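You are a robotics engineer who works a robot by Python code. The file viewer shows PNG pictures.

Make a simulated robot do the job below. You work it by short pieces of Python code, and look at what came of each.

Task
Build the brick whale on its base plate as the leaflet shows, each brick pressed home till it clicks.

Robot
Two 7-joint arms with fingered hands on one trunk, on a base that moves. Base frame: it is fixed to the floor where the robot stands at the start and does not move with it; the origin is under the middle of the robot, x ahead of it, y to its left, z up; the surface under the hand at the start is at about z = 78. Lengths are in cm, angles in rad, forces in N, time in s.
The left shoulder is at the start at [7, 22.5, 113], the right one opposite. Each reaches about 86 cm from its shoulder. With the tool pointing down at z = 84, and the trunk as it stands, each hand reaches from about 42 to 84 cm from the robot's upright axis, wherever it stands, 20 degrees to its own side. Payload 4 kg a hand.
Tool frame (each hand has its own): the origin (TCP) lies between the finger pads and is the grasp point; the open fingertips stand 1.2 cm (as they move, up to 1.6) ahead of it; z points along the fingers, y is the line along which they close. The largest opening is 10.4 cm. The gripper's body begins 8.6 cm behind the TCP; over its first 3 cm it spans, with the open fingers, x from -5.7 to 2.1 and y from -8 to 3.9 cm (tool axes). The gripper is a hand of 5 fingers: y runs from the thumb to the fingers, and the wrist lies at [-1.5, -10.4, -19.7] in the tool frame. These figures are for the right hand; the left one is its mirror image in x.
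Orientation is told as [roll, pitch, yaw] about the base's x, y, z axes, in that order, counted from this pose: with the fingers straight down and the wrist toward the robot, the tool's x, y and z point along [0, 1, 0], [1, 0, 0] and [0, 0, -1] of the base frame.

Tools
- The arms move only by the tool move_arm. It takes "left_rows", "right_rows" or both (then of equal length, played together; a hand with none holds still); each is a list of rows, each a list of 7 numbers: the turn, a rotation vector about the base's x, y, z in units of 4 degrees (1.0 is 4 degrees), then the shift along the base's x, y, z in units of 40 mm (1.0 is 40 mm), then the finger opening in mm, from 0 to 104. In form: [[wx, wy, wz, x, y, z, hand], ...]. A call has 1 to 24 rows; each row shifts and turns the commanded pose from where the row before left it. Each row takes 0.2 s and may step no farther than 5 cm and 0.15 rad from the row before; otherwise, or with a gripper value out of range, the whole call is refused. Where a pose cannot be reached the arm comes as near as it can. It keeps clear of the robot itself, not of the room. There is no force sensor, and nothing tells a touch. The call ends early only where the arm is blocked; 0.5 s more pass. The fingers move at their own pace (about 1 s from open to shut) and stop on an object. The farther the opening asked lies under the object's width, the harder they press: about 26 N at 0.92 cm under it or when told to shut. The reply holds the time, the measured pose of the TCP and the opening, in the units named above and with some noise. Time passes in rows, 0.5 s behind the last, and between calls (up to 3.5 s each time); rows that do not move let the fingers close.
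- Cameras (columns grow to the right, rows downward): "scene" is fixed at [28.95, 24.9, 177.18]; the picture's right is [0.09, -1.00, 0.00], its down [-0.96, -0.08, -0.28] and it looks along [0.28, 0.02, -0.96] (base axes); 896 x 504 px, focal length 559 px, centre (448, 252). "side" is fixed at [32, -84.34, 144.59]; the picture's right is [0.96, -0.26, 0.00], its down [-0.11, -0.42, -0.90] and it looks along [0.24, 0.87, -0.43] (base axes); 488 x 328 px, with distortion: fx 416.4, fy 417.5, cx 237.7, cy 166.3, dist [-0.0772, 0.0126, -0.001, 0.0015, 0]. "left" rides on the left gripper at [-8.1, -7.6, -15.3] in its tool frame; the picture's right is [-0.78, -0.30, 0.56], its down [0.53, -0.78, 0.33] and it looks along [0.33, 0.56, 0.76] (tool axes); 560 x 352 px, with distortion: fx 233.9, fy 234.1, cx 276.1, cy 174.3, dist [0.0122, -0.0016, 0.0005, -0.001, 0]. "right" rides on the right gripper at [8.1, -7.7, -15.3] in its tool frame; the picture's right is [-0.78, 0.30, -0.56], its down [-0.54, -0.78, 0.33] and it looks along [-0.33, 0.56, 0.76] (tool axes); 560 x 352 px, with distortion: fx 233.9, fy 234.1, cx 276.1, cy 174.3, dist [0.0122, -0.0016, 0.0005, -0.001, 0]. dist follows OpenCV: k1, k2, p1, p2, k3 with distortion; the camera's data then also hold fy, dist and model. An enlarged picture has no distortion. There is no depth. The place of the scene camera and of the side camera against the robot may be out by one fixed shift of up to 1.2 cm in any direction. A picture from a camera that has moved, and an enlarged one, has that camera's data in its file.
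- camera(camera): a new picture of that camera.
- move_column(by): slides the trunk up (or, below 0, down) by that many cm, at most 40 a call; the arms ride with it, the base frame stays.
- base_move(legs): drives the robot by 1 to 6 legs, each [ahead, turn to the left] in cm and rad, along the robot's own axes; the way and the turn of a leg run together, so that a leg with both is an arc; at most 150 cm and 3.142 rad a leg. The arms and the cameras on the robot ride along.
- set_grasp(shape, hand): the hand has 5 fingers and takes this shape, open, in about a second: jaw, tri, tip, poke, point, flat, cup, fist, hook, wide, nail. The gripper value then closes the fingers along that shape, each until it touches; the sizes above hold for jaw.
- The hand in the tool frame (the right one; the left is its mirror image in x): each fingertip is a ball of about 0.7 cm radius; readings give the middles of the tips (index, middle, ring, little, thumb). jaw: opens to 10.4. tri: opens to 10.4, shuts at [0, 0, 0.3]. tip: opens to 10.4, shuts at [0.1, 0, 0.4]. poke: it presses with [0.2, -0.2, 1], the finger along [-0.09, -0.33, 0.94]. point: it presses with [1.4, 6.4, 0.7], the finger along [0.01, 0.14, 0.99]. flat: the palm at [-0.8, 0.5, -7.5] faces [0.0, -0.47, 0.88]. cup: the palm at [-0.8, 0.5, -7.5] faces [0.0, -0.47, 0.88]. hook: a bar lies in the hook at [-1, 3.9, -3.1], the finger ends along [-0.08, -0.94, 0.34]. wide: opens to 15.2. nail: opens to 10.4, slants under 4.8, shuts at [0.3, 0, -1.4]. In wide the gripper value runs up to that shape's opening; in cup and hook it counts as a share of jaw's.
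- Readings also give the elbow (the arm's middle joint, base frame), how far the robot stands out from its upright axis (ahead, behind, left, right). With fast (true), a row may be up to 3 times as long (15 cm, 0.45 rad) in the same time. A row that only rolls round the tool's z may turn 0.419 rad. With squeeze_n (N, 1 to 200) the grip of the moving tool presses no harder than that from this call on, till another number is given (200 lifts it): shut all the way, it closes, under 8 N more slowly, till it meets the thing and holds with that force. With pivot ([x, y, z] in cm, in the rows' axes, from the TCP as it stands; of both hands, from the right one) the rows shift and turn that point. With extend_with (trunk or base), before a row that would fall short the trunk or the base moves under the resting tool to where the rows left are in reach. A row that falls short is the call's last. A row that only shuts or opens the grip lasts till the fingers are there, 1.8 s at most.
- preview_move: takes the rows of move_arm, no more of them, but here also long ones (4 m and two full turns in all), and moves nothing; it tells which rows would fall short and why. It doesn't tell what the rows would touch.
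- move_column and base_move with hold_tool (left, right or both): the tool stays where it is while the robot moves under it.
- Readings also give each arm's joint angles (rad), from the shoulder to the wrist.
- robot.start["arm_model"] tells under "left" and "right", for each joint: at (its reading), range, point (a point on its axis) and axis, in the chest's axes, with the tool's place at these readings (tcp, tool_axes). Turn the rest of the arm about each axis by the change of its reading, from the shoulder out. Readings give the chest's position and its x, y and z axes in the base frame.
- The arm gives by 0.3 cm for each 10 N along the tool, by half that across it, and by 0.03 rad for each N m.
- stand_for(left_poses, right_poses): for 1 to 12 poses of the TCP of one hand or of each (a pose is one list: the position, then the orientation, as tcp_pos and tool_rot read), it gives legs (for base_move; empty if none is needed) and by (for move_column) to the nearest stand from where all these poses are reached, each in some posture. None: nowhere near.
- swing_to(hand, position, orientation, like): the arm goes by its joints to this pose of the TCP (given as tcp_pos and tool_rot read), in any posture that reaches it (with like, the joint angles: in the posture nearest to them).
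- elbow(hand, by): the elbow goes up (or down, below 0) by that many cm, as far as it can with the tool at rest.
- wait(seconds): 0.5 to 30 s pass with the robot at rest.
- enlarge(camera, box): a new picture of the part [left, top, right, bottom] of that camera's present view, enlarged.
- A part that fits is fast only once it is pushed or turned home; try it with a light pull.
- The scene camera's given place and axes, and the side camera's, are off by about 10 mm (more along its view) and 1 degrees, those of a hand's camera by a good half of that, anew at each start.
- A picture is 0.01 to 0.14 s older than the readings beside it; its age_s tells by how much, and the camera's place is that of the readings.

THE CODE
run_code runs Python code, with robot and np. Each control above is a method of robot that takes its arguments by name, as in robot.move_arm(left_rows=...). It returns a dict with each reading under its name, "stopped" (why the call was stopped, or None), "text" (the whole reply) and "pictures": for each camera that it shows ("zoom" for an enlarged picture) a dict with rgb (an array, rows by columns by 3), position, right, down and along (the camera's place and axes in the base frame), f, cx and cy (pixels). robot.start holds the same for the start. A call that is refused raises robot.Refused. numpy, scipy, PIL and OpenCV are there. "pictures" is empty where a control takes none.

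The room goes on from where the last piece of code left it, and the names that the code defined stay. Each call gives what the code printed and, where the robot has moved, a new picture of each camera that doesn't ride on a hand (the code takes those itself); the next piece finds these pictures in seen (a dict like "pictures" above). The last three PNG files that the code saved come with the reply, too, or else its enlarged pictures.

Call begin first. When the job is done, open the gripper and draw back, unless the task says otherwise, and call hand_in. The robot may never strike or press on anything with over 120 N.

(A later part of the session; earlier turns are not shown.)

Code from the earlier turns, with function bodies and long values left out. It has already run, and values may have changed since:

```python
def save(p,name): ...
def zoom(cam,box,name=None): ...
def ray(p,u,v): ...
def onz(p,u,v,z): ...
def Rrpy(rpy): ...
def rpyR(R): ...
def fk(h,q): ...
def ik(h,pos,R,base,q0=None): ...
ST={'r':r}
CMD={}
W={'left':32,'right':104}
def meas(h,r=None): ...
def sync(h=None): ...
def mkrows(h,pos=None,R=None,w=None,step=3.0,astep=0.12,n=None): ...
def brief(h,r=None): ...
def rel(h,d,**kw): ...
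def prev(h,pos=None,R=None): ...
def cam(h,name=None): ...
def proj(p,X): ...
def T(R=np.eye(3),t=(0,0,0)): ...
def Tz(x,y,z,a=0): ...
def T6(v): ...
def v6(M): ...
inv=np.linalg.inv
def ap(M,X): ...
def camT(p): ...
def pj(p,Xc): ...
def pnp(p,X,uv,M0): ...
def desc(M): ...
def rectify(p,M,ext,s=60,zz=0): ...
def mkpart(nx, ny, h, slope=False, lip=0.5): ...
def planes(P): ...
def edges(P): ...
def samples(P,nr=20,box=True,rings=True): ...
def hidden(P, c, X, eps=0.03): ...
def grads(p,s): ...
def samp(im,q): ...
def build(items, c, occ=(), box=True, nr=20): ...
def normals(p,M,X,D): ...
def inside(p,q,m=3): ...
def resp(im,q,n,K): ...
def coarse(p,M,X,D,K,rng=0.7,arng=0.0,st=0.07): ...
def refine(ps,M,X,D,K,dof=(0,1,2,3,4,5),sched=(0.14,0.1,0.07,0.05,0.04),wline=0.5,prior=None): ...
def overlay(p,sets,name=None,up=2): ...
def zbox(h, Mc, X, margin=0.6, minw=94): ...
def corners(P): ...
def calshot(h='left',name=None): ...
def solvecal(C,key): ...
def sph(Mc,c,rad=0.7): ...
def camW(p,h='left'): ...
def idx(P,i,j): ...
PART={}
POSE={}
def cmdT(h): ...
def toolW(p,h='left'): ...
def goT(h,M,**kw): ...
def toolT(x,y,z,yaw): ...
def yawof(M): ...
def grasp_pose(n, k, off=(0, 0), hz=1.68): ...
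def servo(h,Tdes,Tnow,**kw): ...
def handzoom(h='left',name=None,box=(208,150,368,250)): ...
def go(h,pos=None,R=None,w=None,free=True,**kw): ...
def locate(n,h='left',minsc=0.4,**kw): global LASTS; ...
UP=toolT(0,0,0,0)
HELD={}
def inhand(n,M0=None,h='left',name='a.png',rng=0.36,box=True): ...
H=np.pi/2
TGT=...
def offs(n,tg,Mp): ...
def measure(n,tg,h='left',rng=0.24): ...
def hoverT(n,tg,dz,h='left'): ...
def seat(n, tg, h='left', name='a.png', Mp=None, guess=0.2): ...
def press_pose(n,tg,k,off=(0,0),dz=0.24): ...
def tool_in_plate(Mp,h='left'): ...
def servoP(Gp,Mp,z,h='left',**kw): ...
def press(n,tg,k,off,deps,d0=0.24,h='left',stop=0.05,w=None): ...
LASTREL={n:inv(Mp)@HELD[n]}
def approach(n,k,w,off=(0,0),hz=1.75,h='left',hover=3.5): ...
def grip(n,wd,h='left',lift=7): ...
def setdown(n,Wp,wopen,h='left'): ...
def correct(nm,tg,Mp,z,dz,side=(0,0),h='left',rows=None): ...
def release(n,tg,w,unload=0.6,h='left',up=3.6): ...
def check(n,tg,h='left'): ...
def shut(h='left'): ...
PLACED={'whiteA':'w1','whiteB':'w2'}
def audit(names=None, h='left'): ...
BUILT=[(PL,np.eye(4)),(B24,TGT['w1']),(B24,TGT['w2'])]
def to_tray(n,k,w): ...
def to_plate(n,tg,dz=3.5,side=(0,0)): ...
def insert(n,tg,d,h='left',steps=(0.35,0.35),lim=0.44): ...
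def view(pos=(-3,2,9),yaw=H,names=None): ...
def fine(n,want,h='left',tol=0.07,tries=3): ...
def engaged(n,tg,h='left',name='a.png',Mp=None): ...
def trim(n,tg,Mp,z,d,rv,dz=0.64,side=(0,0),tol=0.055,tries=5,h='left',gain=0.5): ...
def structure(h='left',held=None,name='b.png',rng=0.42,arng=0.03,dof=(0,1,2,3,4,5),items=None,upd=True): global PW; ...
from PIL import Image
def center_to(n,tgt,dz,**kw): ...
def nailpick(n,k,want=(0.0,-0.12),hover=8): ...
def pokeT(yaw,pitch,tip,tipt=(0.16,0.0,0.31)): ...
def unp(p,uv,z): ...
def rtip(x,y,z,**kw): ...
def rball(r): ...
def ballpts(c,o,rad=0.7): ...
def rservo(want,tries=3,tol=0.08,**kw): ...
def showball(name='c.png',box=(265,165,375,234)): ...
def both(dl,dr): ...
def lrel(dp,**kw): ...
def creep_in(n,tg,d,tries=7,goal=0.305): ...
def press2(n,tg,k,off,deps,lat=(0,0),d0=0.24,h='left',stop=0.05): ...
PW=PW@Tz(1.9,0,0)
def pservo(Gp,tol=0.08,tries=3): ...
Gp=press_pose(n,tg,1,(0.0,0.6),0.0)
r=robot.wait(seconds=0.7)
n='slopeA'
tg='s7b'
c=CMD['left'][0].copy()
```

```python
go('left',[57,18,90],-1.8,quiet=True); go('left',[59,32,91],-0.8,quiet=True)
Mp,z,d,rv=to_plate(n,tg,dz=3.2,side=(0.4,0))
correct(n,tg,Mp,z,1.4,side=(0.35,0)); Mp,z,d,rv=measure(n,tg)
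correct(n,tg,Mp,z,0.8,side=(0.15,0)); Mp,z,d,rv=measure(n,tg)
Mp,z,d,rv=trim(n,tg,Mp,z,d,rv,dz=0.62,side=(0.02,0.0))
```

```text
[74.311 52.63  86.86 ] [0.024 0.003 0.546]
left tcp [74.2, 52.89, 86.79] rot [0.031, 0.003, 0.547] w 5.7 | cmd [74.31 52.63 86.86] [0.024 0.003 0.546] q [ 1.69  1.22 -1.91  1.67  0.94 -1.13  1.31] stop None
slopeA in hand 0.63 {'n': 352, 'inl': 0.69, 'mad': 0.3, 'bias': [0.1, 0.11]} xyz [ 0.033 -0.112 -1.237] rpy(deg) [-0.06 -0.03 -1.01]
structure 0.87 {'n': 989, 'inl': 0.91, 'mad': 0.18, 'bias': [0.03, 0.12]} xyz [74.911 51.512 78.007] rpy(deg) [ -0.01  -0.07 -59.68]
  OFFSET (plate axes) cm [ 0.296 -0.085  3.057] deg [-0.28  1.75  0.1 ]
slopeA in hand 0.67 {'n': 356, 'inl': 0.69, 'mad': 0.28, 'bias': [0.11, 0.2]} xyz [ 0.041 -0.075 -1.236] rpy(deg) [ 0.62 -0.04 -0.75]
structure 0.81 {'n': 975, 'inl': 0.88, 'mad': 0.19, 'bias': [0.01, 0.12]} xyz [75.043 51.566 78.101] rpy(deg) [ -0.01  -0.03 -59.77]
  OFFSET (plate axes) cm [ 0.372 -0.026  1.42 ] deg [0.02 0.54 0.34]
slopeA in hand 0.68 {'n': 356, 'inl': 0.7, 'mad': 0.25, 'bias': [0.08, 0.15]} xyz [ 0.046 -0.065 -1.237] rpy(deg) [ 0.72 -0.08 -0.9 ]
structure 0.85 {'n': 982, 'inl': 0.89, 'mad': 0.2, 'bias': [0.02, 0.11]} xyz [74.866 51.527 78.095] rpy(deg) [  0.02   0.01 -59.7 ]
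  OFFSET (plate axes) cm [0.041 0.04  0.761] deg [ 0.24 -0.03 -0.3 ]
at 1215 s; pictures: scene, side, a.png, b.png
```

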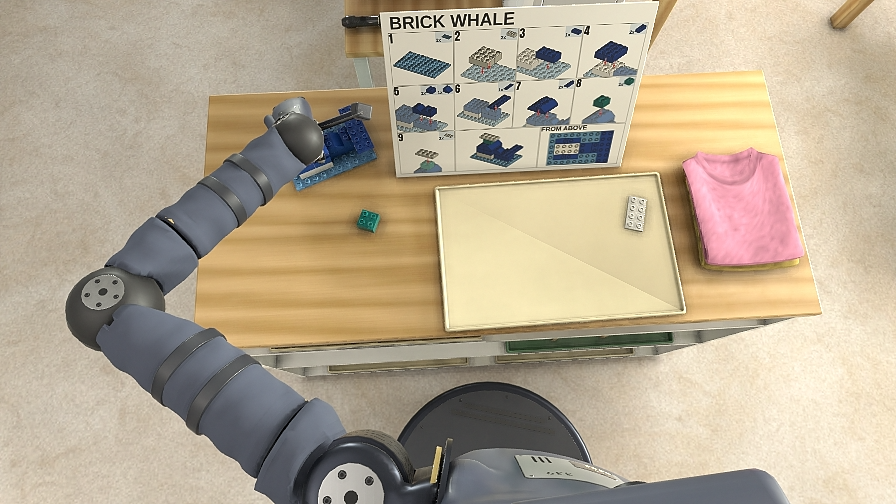

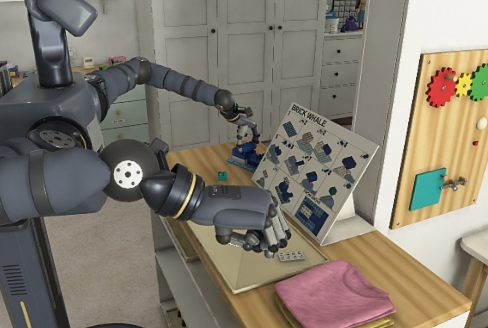

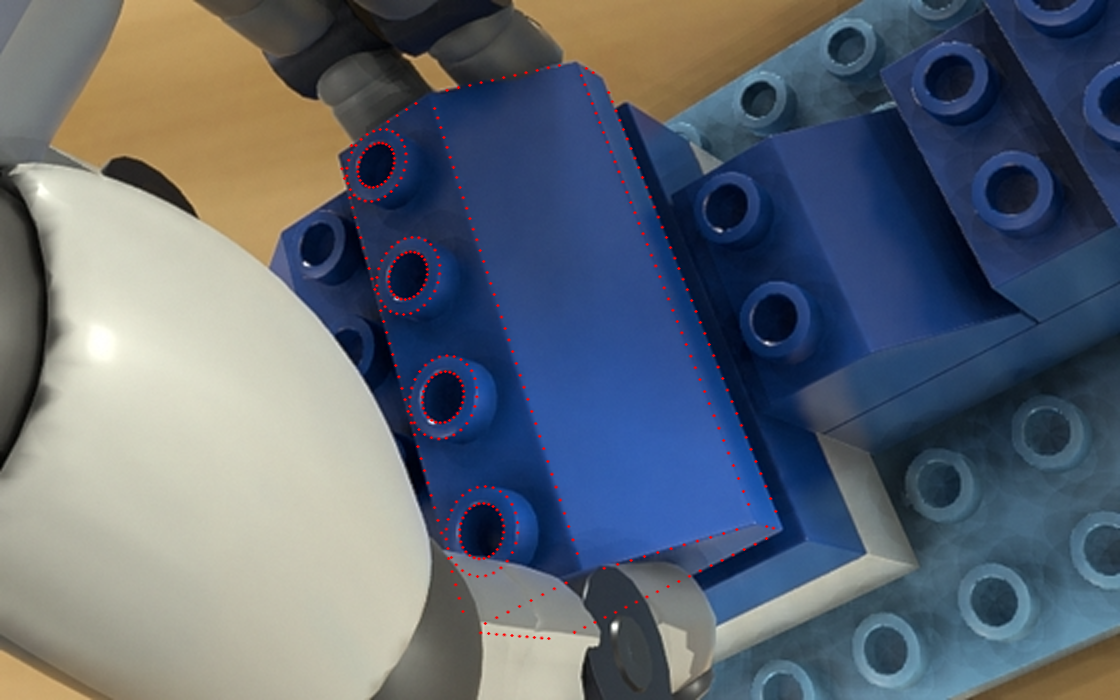

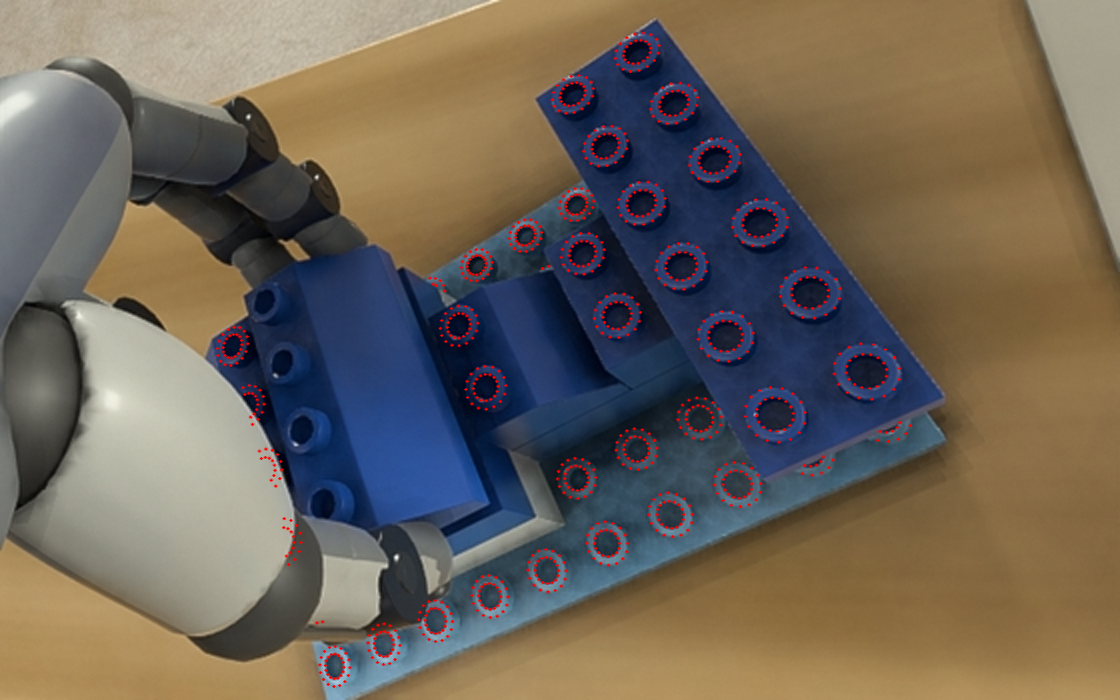

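```python
Mp,z,d,rv=creep_in(n,tg,d,tries=8)
```

```text
slopeA in hand 0.69 {'n': 356, 'inl': 0.69, 'mad': 0.28, 'bias': [0.08, 0.16]} xyz [ 0.047 -0.063 -1.238] rpy(deg) [ 0.75 -0.07 -0.89]
structure 0.86 {'n': 981, 'inl': 0.89, 'mad': 0.2, 'bias': [0.02, 0.11]} xyz [74.785 51.593 78.069] rpy(deg) [ -0.02  -0.01 -59.77]
  OFFSET (plate axes) cm [0.048 0.044 0.543] deg [ 0.23  0.02 -0.27]
slopeA in hand 0.69 {'n': 362, 'inl': 0.69, 'mad': 0.28, 'bias': [0.09, 0.14]} xyz [ 0.045 -0.064 -1.235] rpy(deg) [ 0.77 -0.07 -0.89]
structure 0.84 {'n': 976, 'inl': 0.91, 'mad': 0.2, 'bias': [0.02, 0.1]} xyz [74.896 51.597 78.073] rpy(deg) [ -0.01  -0.02 -59.81]
  OFFSET (plate axes) cm [-0.04   0.091  0.43 ] deg [ 0.21  0.04 -0.26]
slopeA in hand 0.69 {'n': 358, 'inl': 0.7, 'mad': 0.27, 'bias': [0.07, 0.16]} xyz [ 0.052 -0.061 -1.243] rpy(deg) [ 0.72 -0.13 -0.91]
structure 0.86 {'n': 954, 'inl': 0.9, 'mad': 0.18, 'bias': [0.01, 0.1]} xyz [75.014 51.484 78.095] rpy(deg) [  0.    -0.08 -59.75]
  OFFSET (plate axes) cm [ 0.007 -0.028  0.404] deg [ 0.28 -0.03 -0.3 ]
slopeA in hand 0.71 {'n': 351, 'inl': 0.69, 'mad': 0.28, 'bias': [0.07, 0.2]} xyz [ 0.06  -0.047 -1.229] rpy(deg) [ 1.37 -0.42 -0.96]
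structure 0.82 {'n': 975, 'inl': 0.9, 'mad': 0.2, 'bias': [0.02, 0.1]} xyz [74.889 51.528 78.056] rpy(deg) [  0.03  -0.07 -59.79]
  OFFSET (plate axes) cm [ 0.016 -0.018  0.322] deg [ 0.67  0.61 -0.34]
at 1219 s; pictures: scene, side, a.png, b.png
```

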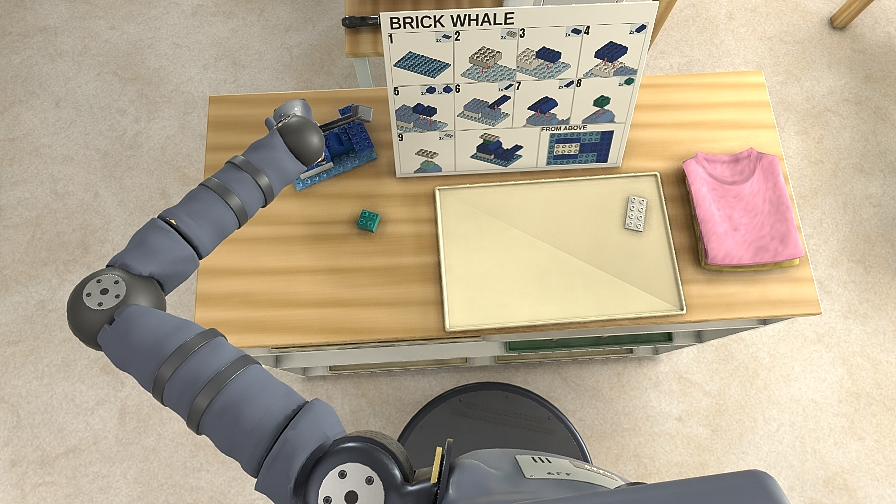

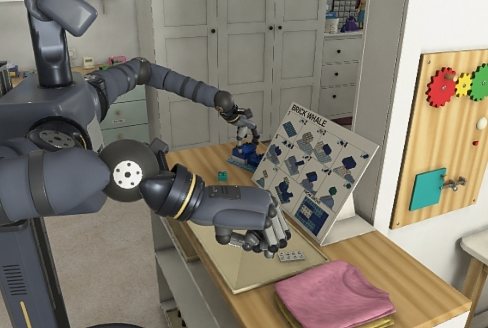

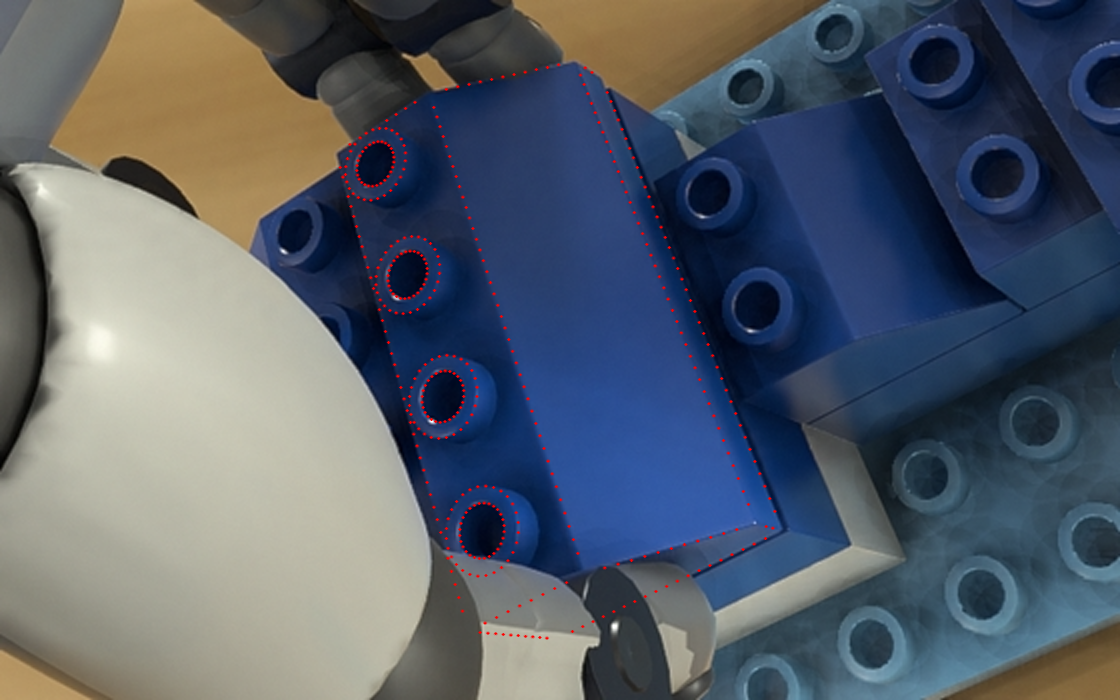

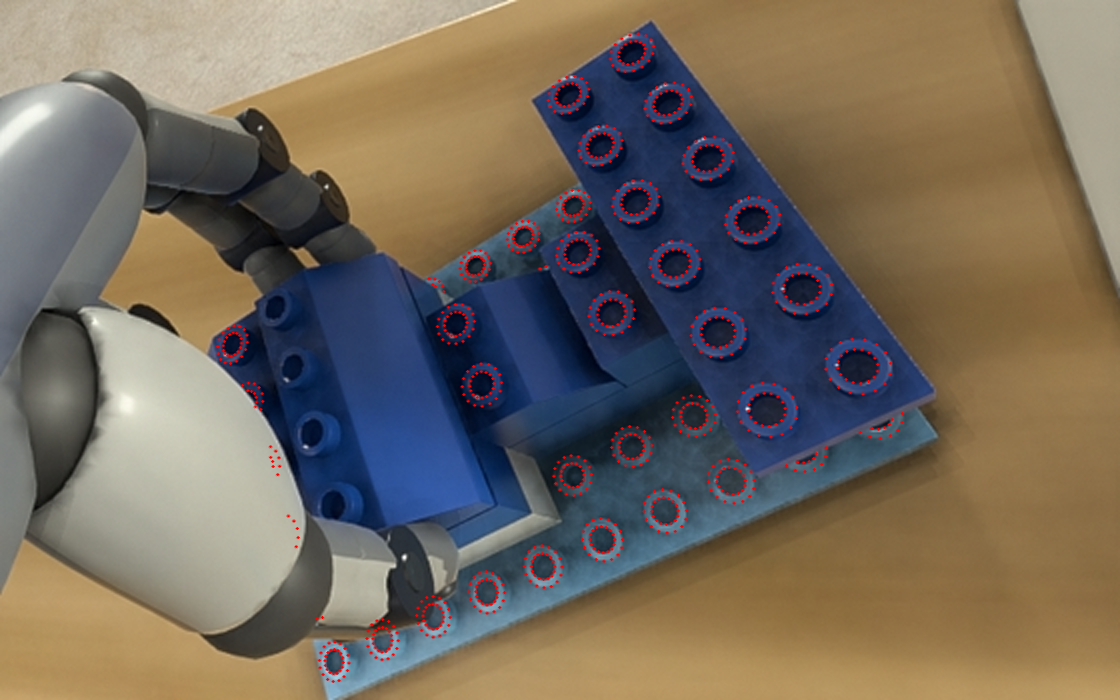

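```python
for s in (0.4,0.4):
    rel('left',[0,0,-s],n=2,free=False,quiet=True); Mp,z,d,rv=measure(n,tg)
d,rv=release(n,tg,80,unload=0.7)
rel('left',[0,0,1.5],quiet=True)
r=robot.set_grasp(shape='tip',hand='left'); W['left']=104
Gp=Tz(0,-0.12,0)@TGT[tg]@toolT(0,-0.75,1.25,0); print(desc(Gp@inv(UP)))
goT('left',PW@Tz(0,0,3.5)@Gp,w=80,quiet=True,step=1.5); robot.wait(seconds=0.7)
Mp,z=structure('left',held=n); servoP(Tz(0,0,1.4)@Gp,Mp,z,quiet=True,step=0.8); robot.wait(seconds=0.5)
d,rv=check(n,tg); pservo(Gp); d,rv=check(n,tg)
```

```text
slopeA in hand 0.7 {'n': 351, 'inl': 0.69, 'mad': 0.29, 'bias': [0.12, 0.17]} xyz [ 0.072  0.005 -1.177] rpy(deg) [ 1.88 -0.42 -1.13]
structure 0.84 {'n': 966, 'inl': 0.9, 'mad': 0.19, 'bias': [0.02, 0.1]} xyz [74.894 51.502 78.139] rpy(deg) [  0.03  -0.06 -59.87]
  OFFSET (plate axes) cm [ 0.016 -0.016  0.32 ] deg [ 0.91  1.1  -0.4 ]
slopeA in hand 0.74 {'n': 351, 'inl': 0.71, 'mad': 0.29, 'bias': [0.08, 0.18]} xyz [ 0.068 -0.03  -1.14 ] rpy(deg) [ 1.86 -0.27 -1.2 ]
structure 0.83 {'n': 951, 'inl': 0.91, 'mad': 0.19, 'bias': [0.01, 0.07]} xyz [74.95  51.461 78.016] rpy(deg) [  0.     0.08 -59.85]
  OFFSET (plate axes) cm [ 0.024 -0.017  0.316] deg [ 0.9   0.96 -0.44]
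structure 0.86 {'n': 968, 'inl': 0.91, 'mad': 0.2, 'bias': [-0.0, 0.1]} xyz [74.951 51.459 78.013] rpy(deg) [  0.02   0.09 -59.83]
structure 0.84 {'n': 1012, 'inl': 0.87, 'mad': 0.2, 'bias': [0.02, 0.13]} xyz [74.875 51.433 77.996] rpy(deg) [ -0.1   -0.13 -59.8 ]
slopeA in hand 0.8 {'n': 396, 'inl': 0.84, 'mad': 0.28, 'bias': [0.08, 0.3]} xyz [ 0.058 -0.06  -4.535] rpy(deg) [ 2.2  -0.69 -0.75]
  OFFSET (plate axes) cm [ 0.042 -0.042  0.321] deg [ 0.94  1.43 -0.09]
xyz [-0.85  -0.12   5.645] rpy(deg) [ 0.  0. 90.]
structure 0.8 {'n': 956, 'inl': 0.86, 'mad': 0.18, 'bias': [-0.02, 0.09]} xyz [74.943 51.454 78.097] rpy(deg) [ -0.16  -0.09 -59.79]
structure 0.77 {'n': 867, 'inl': 0.83, 'mad': 0.19, 'bias': [0.01, 0.1]} xyz [74.925 51.584 78.025] rpy(deg) [ -0.07  -0.   -59.77]
slopeA in hand 0.63 {'n': 325, 'inl': 0.6, 'mad': 0.28, 'bias': [0.12, 0.15]} xyz [ 0.116  0.858 -2.447] rpy(deg) [ 0.81 -0.94 -0.14]
  OFFSET (plate axes) cm [ 0.034 -0.026  0.304] deg [ 0.94  1.   -0.33]
structure 0.8 {'n': 858, 'inl': 0.82, 'mad': 0.2, 'bias': [0.01, 0.11]} xyz [74.926 51.583 78.024] rpy(deg) [ -0.06  -0.   -59.77]
err [-0.148  0.024 -1.498]
structure 0.72 {'n': 855, 'inl': 0.76, 'mad': 0.2, 'bias': [-0.0, 0.08]} xyz [75.007 51.51  78.079] rpy(deg) [ -0.05  -0.03 -59.74]
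err [-0.035  0.057 -0.133]
structure 0.69 {'n': 873, 'inl': 0.75, 'mad': 0.21, 'bias': [0.03, 0.08]} xyz [74.925 51.403 77.928] rpy(deg) [ -0.11  -0.06 -59.75]
err [ 0.055 -0.001  0.086]
structure 0.82 {'n': 881, 'inl': 0.85, 'mad': 0.2, 'bias': [0.01, 0.09]} xyz [74.927 51.408 77.927] rpy(deg) [ -0.08  -0.03 -59.73]
slopeA in hand 0.18 {'n': 140, 'inl': 0.23, 'mad': 0.7, 'bias': [0.26, 0.23]} xyz [ 0.252  0.58  -1.112] rpy(deg) [-7.72 -1.85  6.24]
  OFFSET (plate axes) cm [0.112 0.134 0.053] deg [ 2.23 -7.43  5.89]
at 1232 s; pictures: scene, side, b.png, a.png
```

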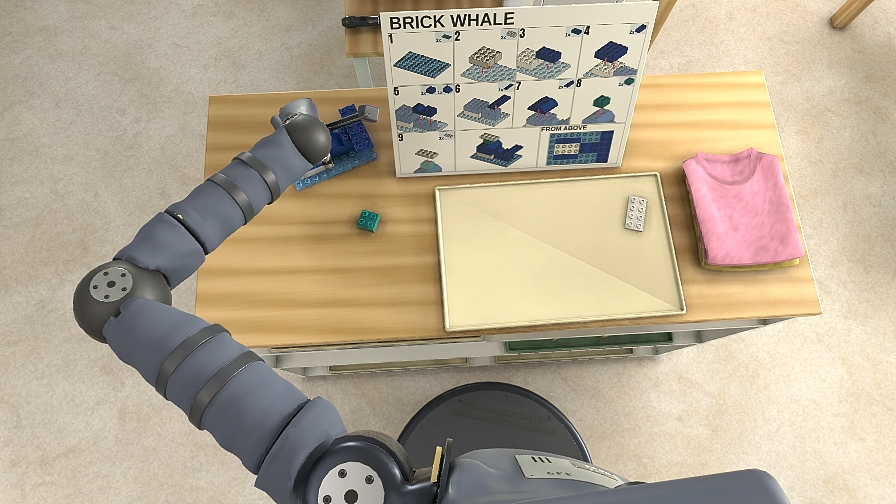

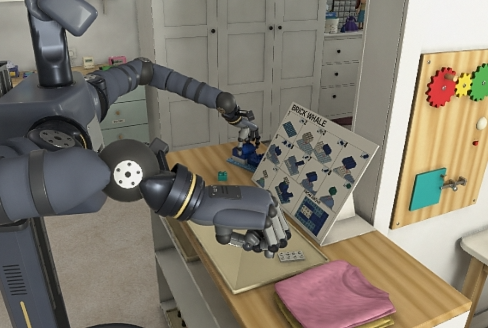

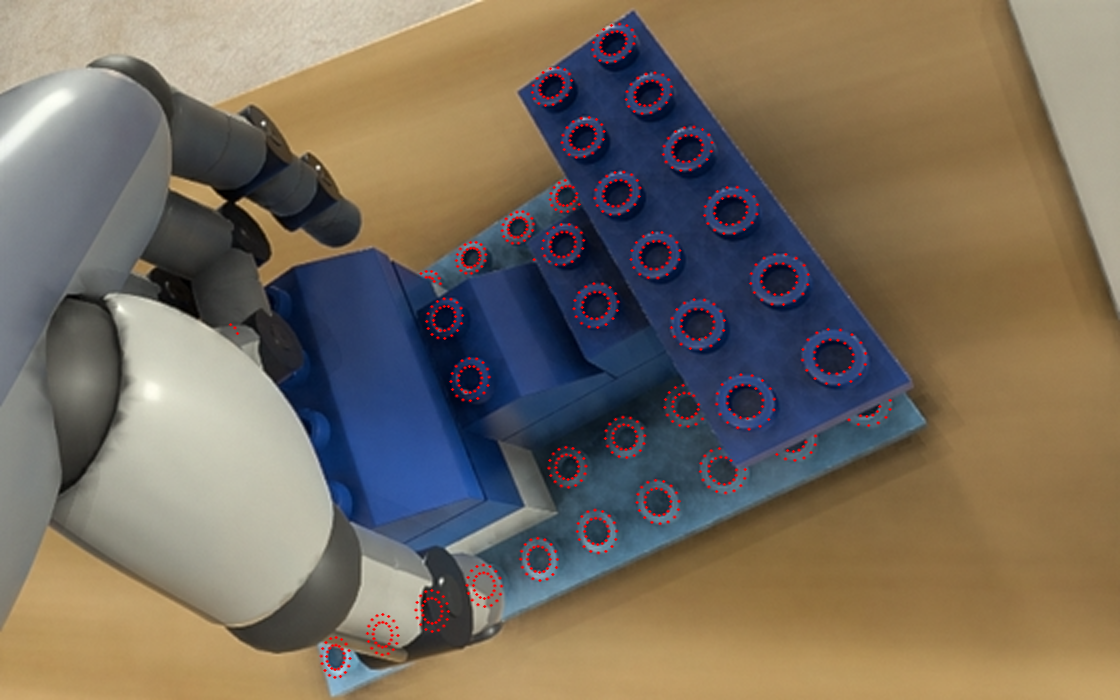

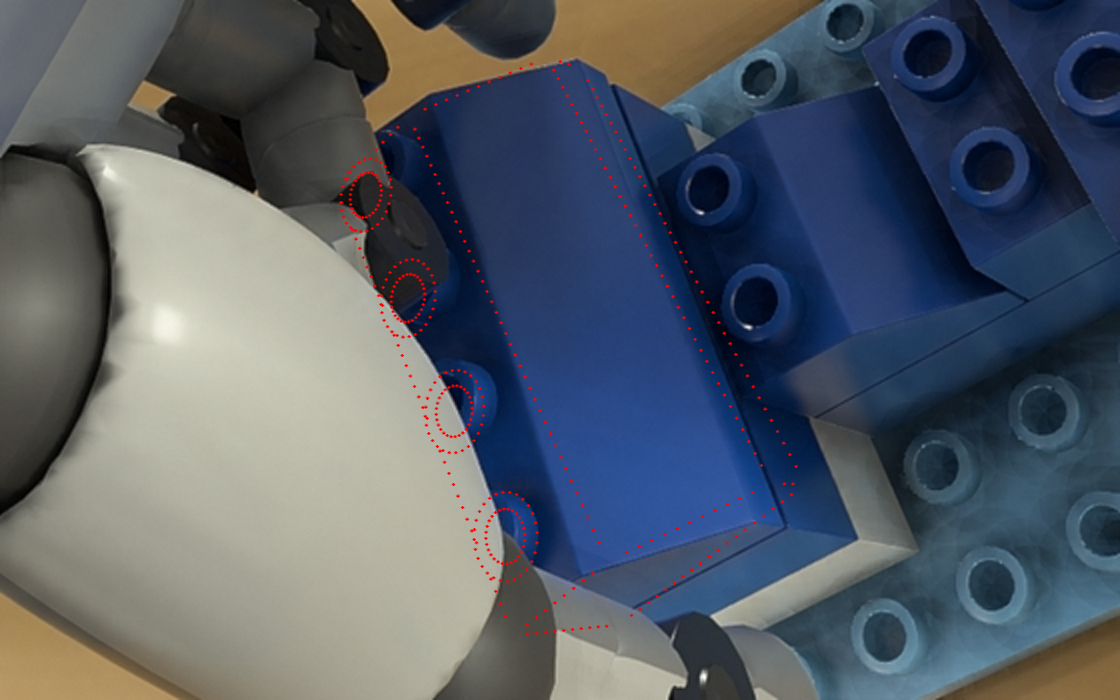

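```python
LASTREL[n]=Tz(0.02,-0.02,0.3)@TGT[tg]
go('left',w=68,quiet=True); r=go('left',w=50,quiet=True,free=False); r=robot.wait(seconds=0.5); print(r['left_fingertips'][0],r['left_fingertips'][4])
tot=0; ims=[]
def gapshot():
    z=zoom('left',[255,190,345,280]); ims.append(z['rgb'])
gapshot()
for s in (0.7,0.35,0.3):
    tot+=s; rel('left',[0,0,-s],n=2,free=False,quiet=True); robot.wait(seconds=0.5); p=cam('left'); HELD[n]=inv(camW(p,'left'))@PW@LASTREL[n]
    Mp,d,rv=engaged(n,tg); print('pushed',tot,'tool',tool_in_plate(Mp)[:3,3]); gapshot()
Image.fromarray(np.vstack([np.hstack(ims[:2]),np.hstack(ims[2:4])])).save('c.png')
```

```text
[0.05, 3.57, 0.36] [-0.12, -3.61, 0.23]
structure 0.79 {'n': 923, 'inl': 0.91, 'mad': 0.19, 'bias': [0.02, 0.1]} xyz [74.958 51.545 78.099] rpy(deg) [ -0.07  -0.15 -59.73]
engaged {'n': 144, 'inl': 0.25, 'mad': 0.53, 'bias': [-0.21, -0.33]}
  OFFSET (plate axes) cm [-0.025  0.025  0.128] deg [-0.5   2.82 -0.  ]
pushed 0.7 tool [-0.813 -0.046  5.374]
structure 0.84 {'n': 907, 'inl': 0.9, 'mad': 0.2, 'bias': [0.03, 0.09]} xyz [74.896 51.546 78.082] rpy(deg) [ -0.06  -0.1  -59.73]
engaged {'n': 85, 'inl': 0.13, 'mad': 0.78, 'bias': [0.14, 0.33]}
  OFFSET (plate axes) cm [-0.025  0.025  0.305] deg [ 2.44 -2.76  0.  ]
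pushed 1.0499999999999998 tool [-0.761 -0.015  5.2  ]
structure 0.79 {'n': 900, 'inl': 0.9, 'mad': 0.19, 'bias': [0.02, 0.08]} xyz [75.013 51.451 78.002] rpy(deg) [ -0.03  -0.17 -59.79]
engaged {'n': 114, 'inl': 0.18, 'mad': 0.57, 'bias': [0.07, -0.38]}
  OFFSET (plate axes) cm [-0.025  0.025  0.019] deg [ 0.53 -0.5  -0.  ]
pushed 1.3499999999999999 tool [-0.874  0.02   4.855]
at 1239 s; pictures: scene, side, b.png, a.png, c.png
```

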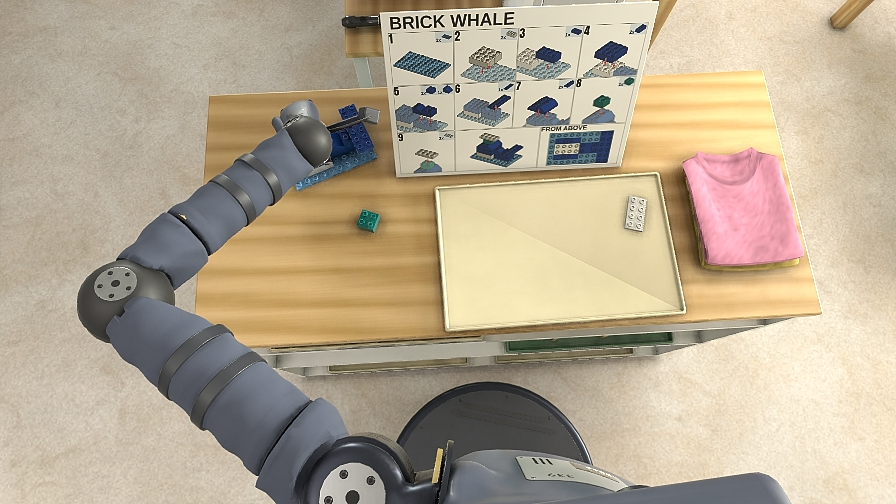

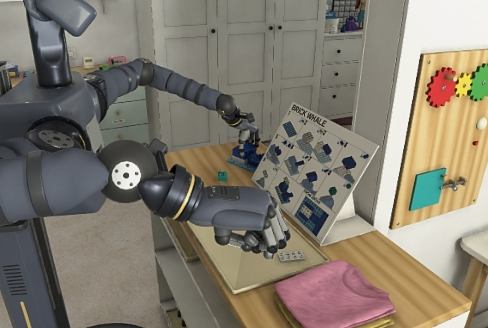

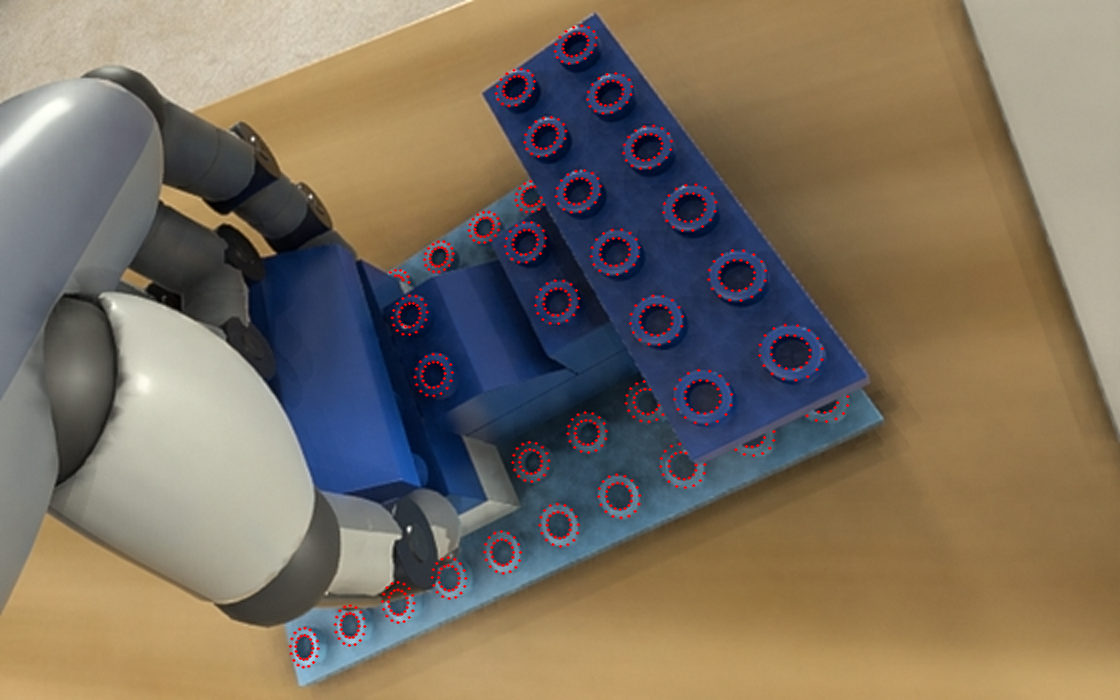

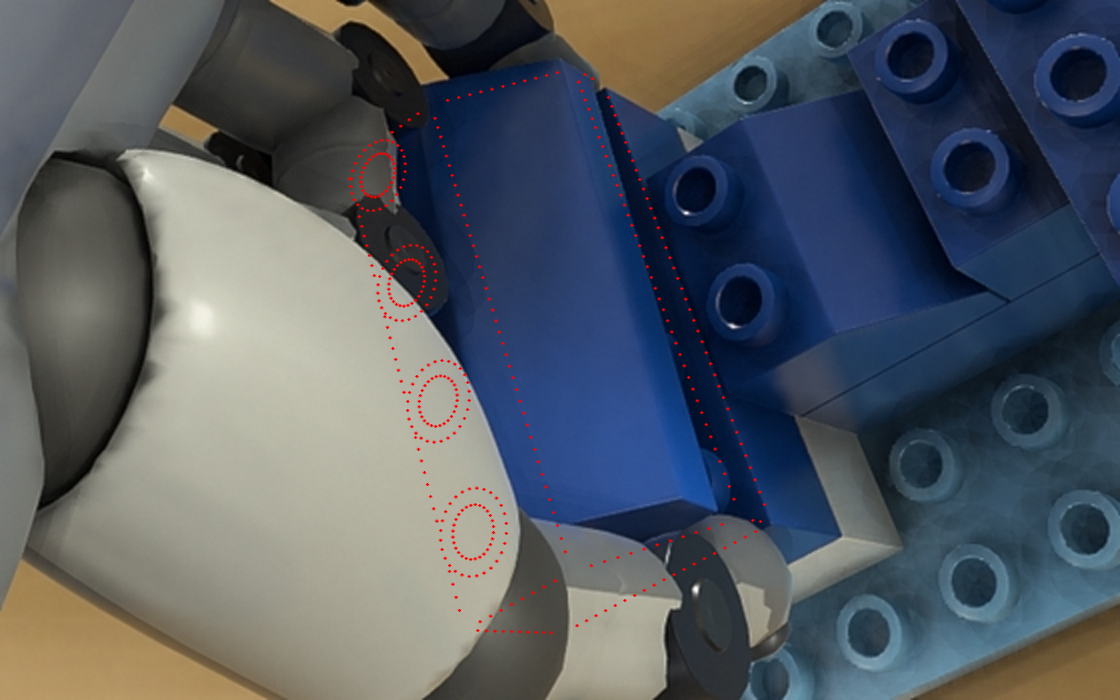

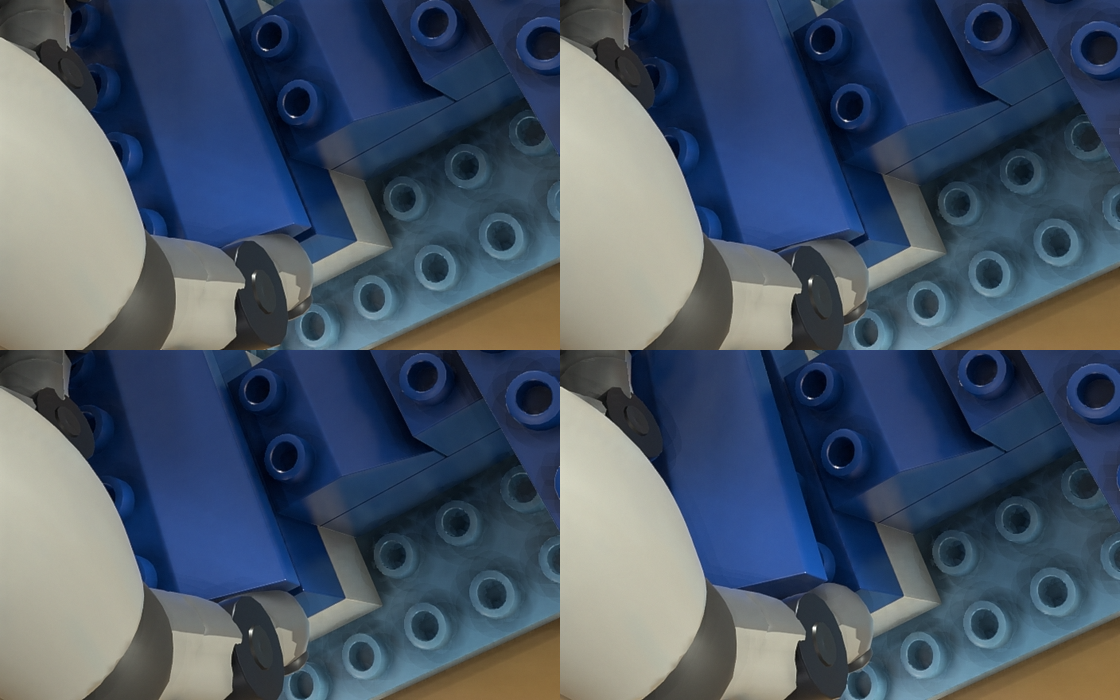

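```python
r=go('left',w=80,quiet=True,free=False); robot.wait(seconds=0.5)
rel('left',[0,0,2.5],step=0.8,quiet=True,free=False); rel('left',np.array([0,0,3.5])-0.8*PW[:3,0],step=1.2,quiet=True); robot.wait(seconds=0.5)
LASTREL[n]=Tz(0.0,0,0.35)@TGT[tg]
d,rv=check(n,tg)
```

```text
structure 0.16 {'n': 396, 'inl': 0.24, 'mad': 0.69, 'bias': [0.18, -0.24]} xyz [74.994 51.416 78.133] rpy(deg) [  0.18   0.09 -59.53]
Traceback (most recent call last):
  File "code155", line 4, in <module>
    d,rv=check(n,tg)
         ~~~~~^^^^^^
  File "code40", line 7, in check
    p=cam(h); HELD[n]=inv(camW(p,h))@PW@LASTREL[n]; Mp,z=structure(h,held=n); HELD[n]=Mp@LASTREL[n]; inhand(n,h=h,rng=0.18); d,rv=offs(n,tg,Mp); LASTREL[n]=inv(Mp)@HELD[n]
                                                         ~~~~~~~~~^^^^^^^^^^
  File "code73", line 16, in structure
    if s<0.3 or info['inl']<0.4: raise RuntimeError('poor structure fit')
                                 ^^^^^^^^^^^^^^^^^^^^^^^^^^^^^^^^^^^^^^^^
RuntimeError: poor structure fit
at 1244 s; pictures: scene, side, b.png
```

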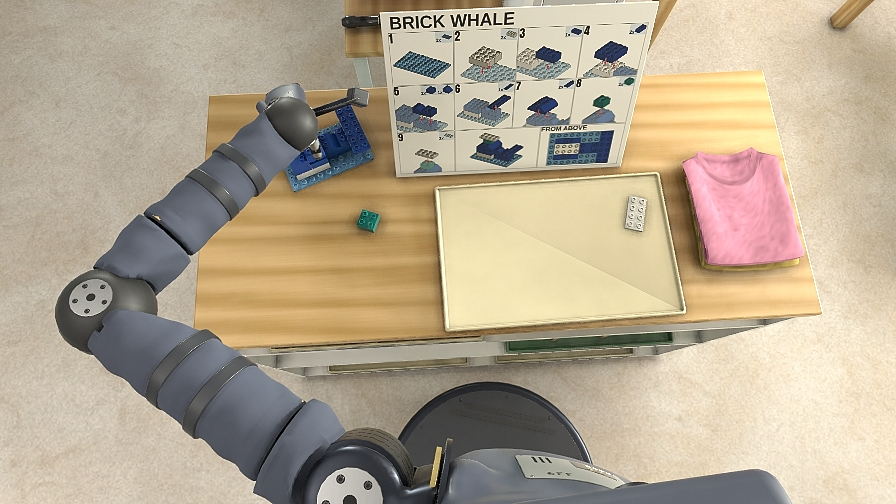

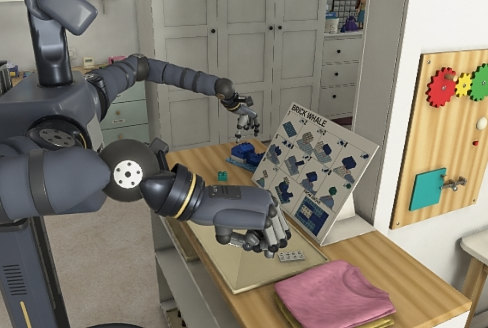

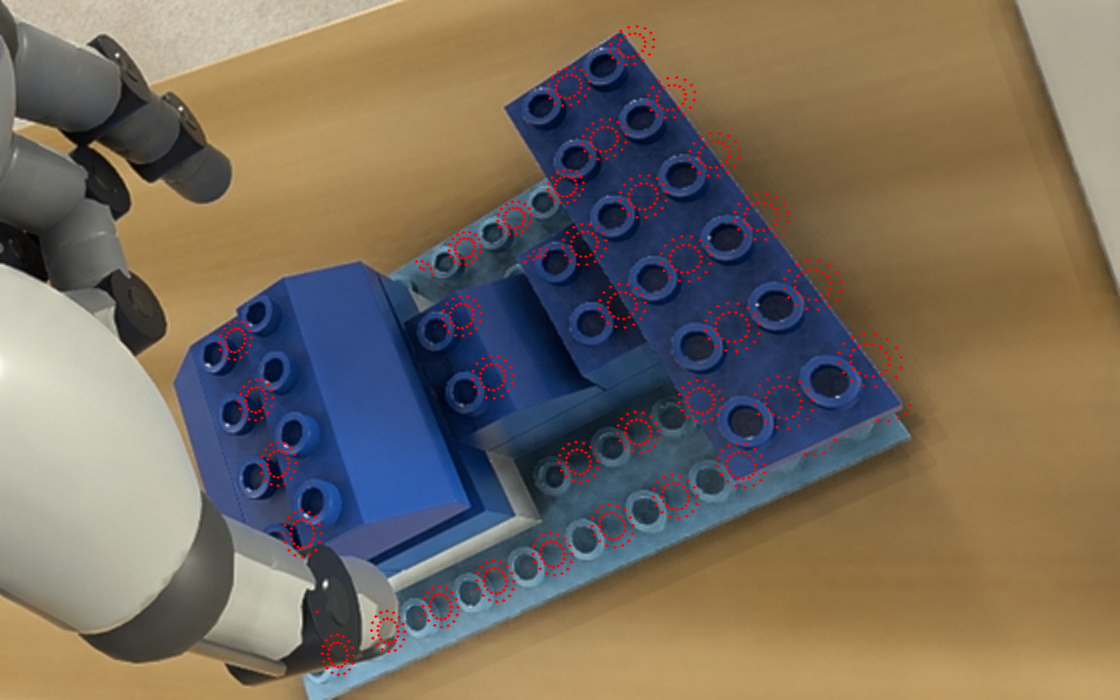

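```python
PW=PW@Tz(-0.8,0,0)
HELD[n]=inv(camW(cam('left'),'left'))@PW@LASTREL[n]
Mp,z=structure('left',held=n,rng=0.6,arng=0.06)
HELD[n]=Mp@Tz(0,0,0.45)@TGT[tg]; inhand(n,rng=0.42); d,rv=offs(n,tg,Mp); LASTREL[n]=inv(Mp)@HELD[n]
```

```text
structure 0.79 {'n': 996, 'inl': 0.88, 'mad': 0.19, 'bias': [-0.0, 0.13]} xyz [74.608 52.043 78.087] rpy(deg) [ -0.11   0.08 -59.68]
slopeA in hand 0.57 {'n': 391, 'inl': 0.75, 'mad': 0.22, 'bias': [0.08, 0.22]} xyz [ 0.016  0.518 -5.503] rpy(deg) [-1.06  6.02  0.07]
  OFFSET (plate axes) cm [-0.075  0.049  0.294] deg [-5.98 -0.86 -0.23]
at 1244 s; pictures: b.png, a.png
```

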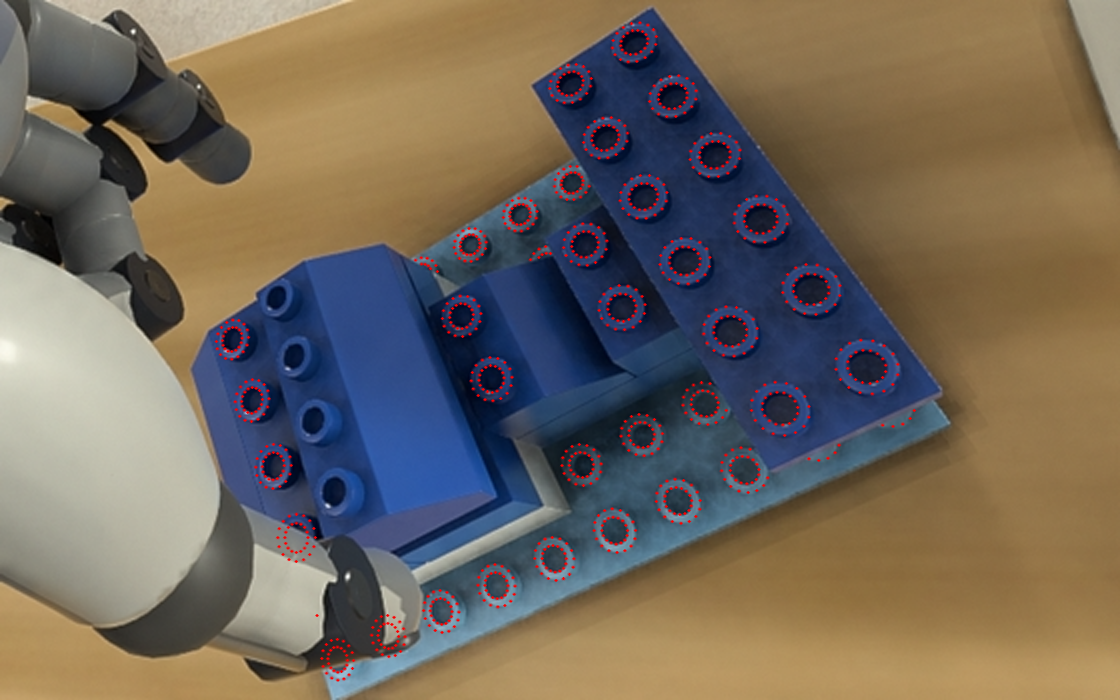

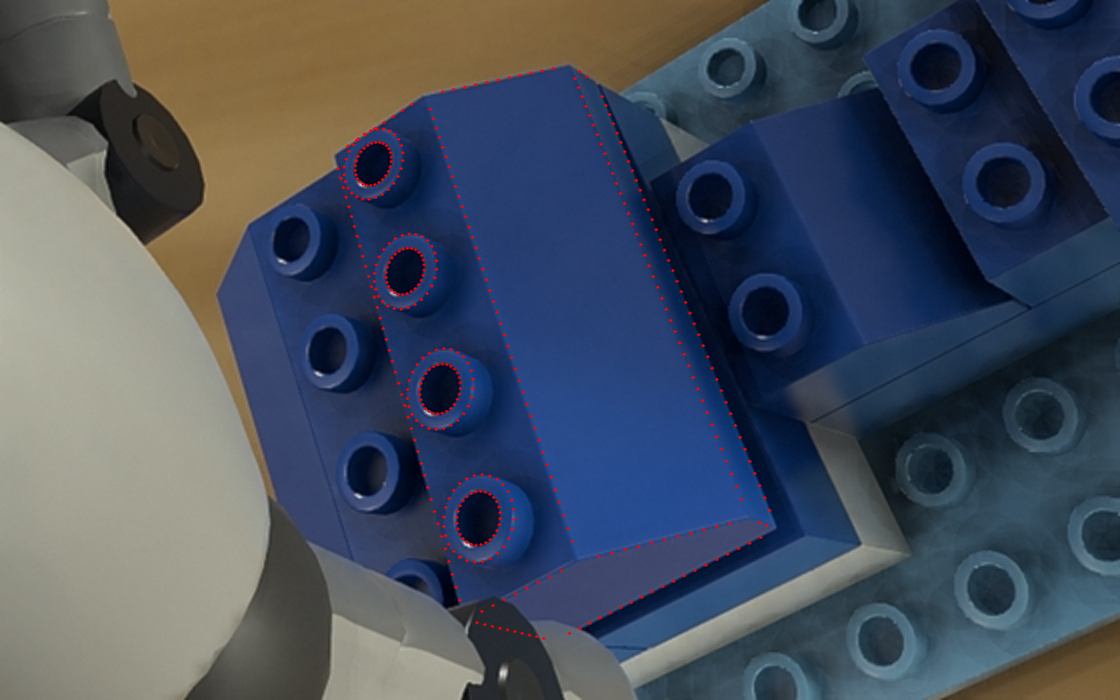

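```python
def press3(n,tg,k,off,deps,lat=(0,0),d0=0.24,h='left',up=3.0):
    Mp,z=structure(h,held=n); Gp=press_pose(n,tg,k,off,d0-0.2)
    servoP(Tz(0,0,0.6)@Gp,Mp,z,h,step=0.8,quiet=True); robot.wait(seconds=0.5)
    for i in range(3):
        p=cam(h); HELD[n]=inv(camW(p,h))@PW@LASTREL[n]
        Mp,z=structure(h,held=n); e=(Gp[:3,3]+[0,0,0.45])-tool_in_plate(Mp)[:3,3]; print('err',e)
        if np.abs(e[:2]).max()<0.08 and abs(e[2])<0.25: break
        if i<2: rel(h,PW[:3,:3]@e*0.8,n=1,quiet=True); robot.wait(seconds=0.5)
    c0=CMD[h][0].copy()+[0,0,e[2]-0.45]; L=PW[:3,0]*lat[0]+PW[:3,1]*lat[1]
    for dep in deps:
        r=go(h,c0+[0,0,-dep]+L*dep,n=3,free=False,quiet=True); ST['r']=r=robot.wait(seconds=0.5)
        p=cam(h); HELD[n]=inv(camW(p,h))@PW@LASTREL[n]; Mp,z=structure(h,held=n,name='c.png')
        Tp=inv(TGT[tg])@tool_in_plate(Mp); print('dep',dep,'tool',Tp[:3,3],'tips',ap(Tp,np.array(r['left_fingertips']))[[0,1,4]].round(2).tolist())
        if np.abs(Tp[:2,3]-np.array(off)).max()>0.65: print('DRIFT'); break
    go(h,c0+[0,0,0.3],step=0.8,quiet=True,free=False); go(h,c0+[0,0,up],step=1.2,quiet=True); robot.wait(seconds=0.5); p=cam(h); HELD[n]=inv(camW(p,h))@PW@LASTREL[n]
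rel('left',[0,0,1.5],quiet=True); r=robot.set_grasp(shape='tri',hand='left'); W['left']=104; go('left',w=0,quiet=True)
Gp=press_pose(n,tg,-1,(-1.6,0.7),0.26)
goT('left',PW@Tz(0,0,3.0)@Gp,quiet=True); r=robot.wait(seconds=0.7); print(r['left_fingertips'])
d,rv=check(n,tg)
```

```text
[[-0.83, 0.22, 0.38], [0.91, 0.2, 0.23], [2.6, -0.52, -6.49], [3.74, -0.59, -6.97], [0.07, 0.05, 0.16]]
structure 0.65 {'n': 1025, 'inl': 0.73, 'mad': 0.2, 'bias': [0.16, 0.01]} xyz [74.549 52.046 78.098] rpy(deg) [ -0.24   0.23 -59.51]
slopeA in hand 0.84 {'n': 362, 'inl': 0.73, 'mad': 0.27, 'bias': [0.12, 0.16]} xyz [ 1.015  1.78  -6.352] rpy(deg) [-1.7   6.26 90.28]
  OFFSET (plate axes) cm [0.053 0.064 0.304] deg [-5.96 -2.05  0.17]
at 1254 s; pictures: scene, side, b.png, a.png
```

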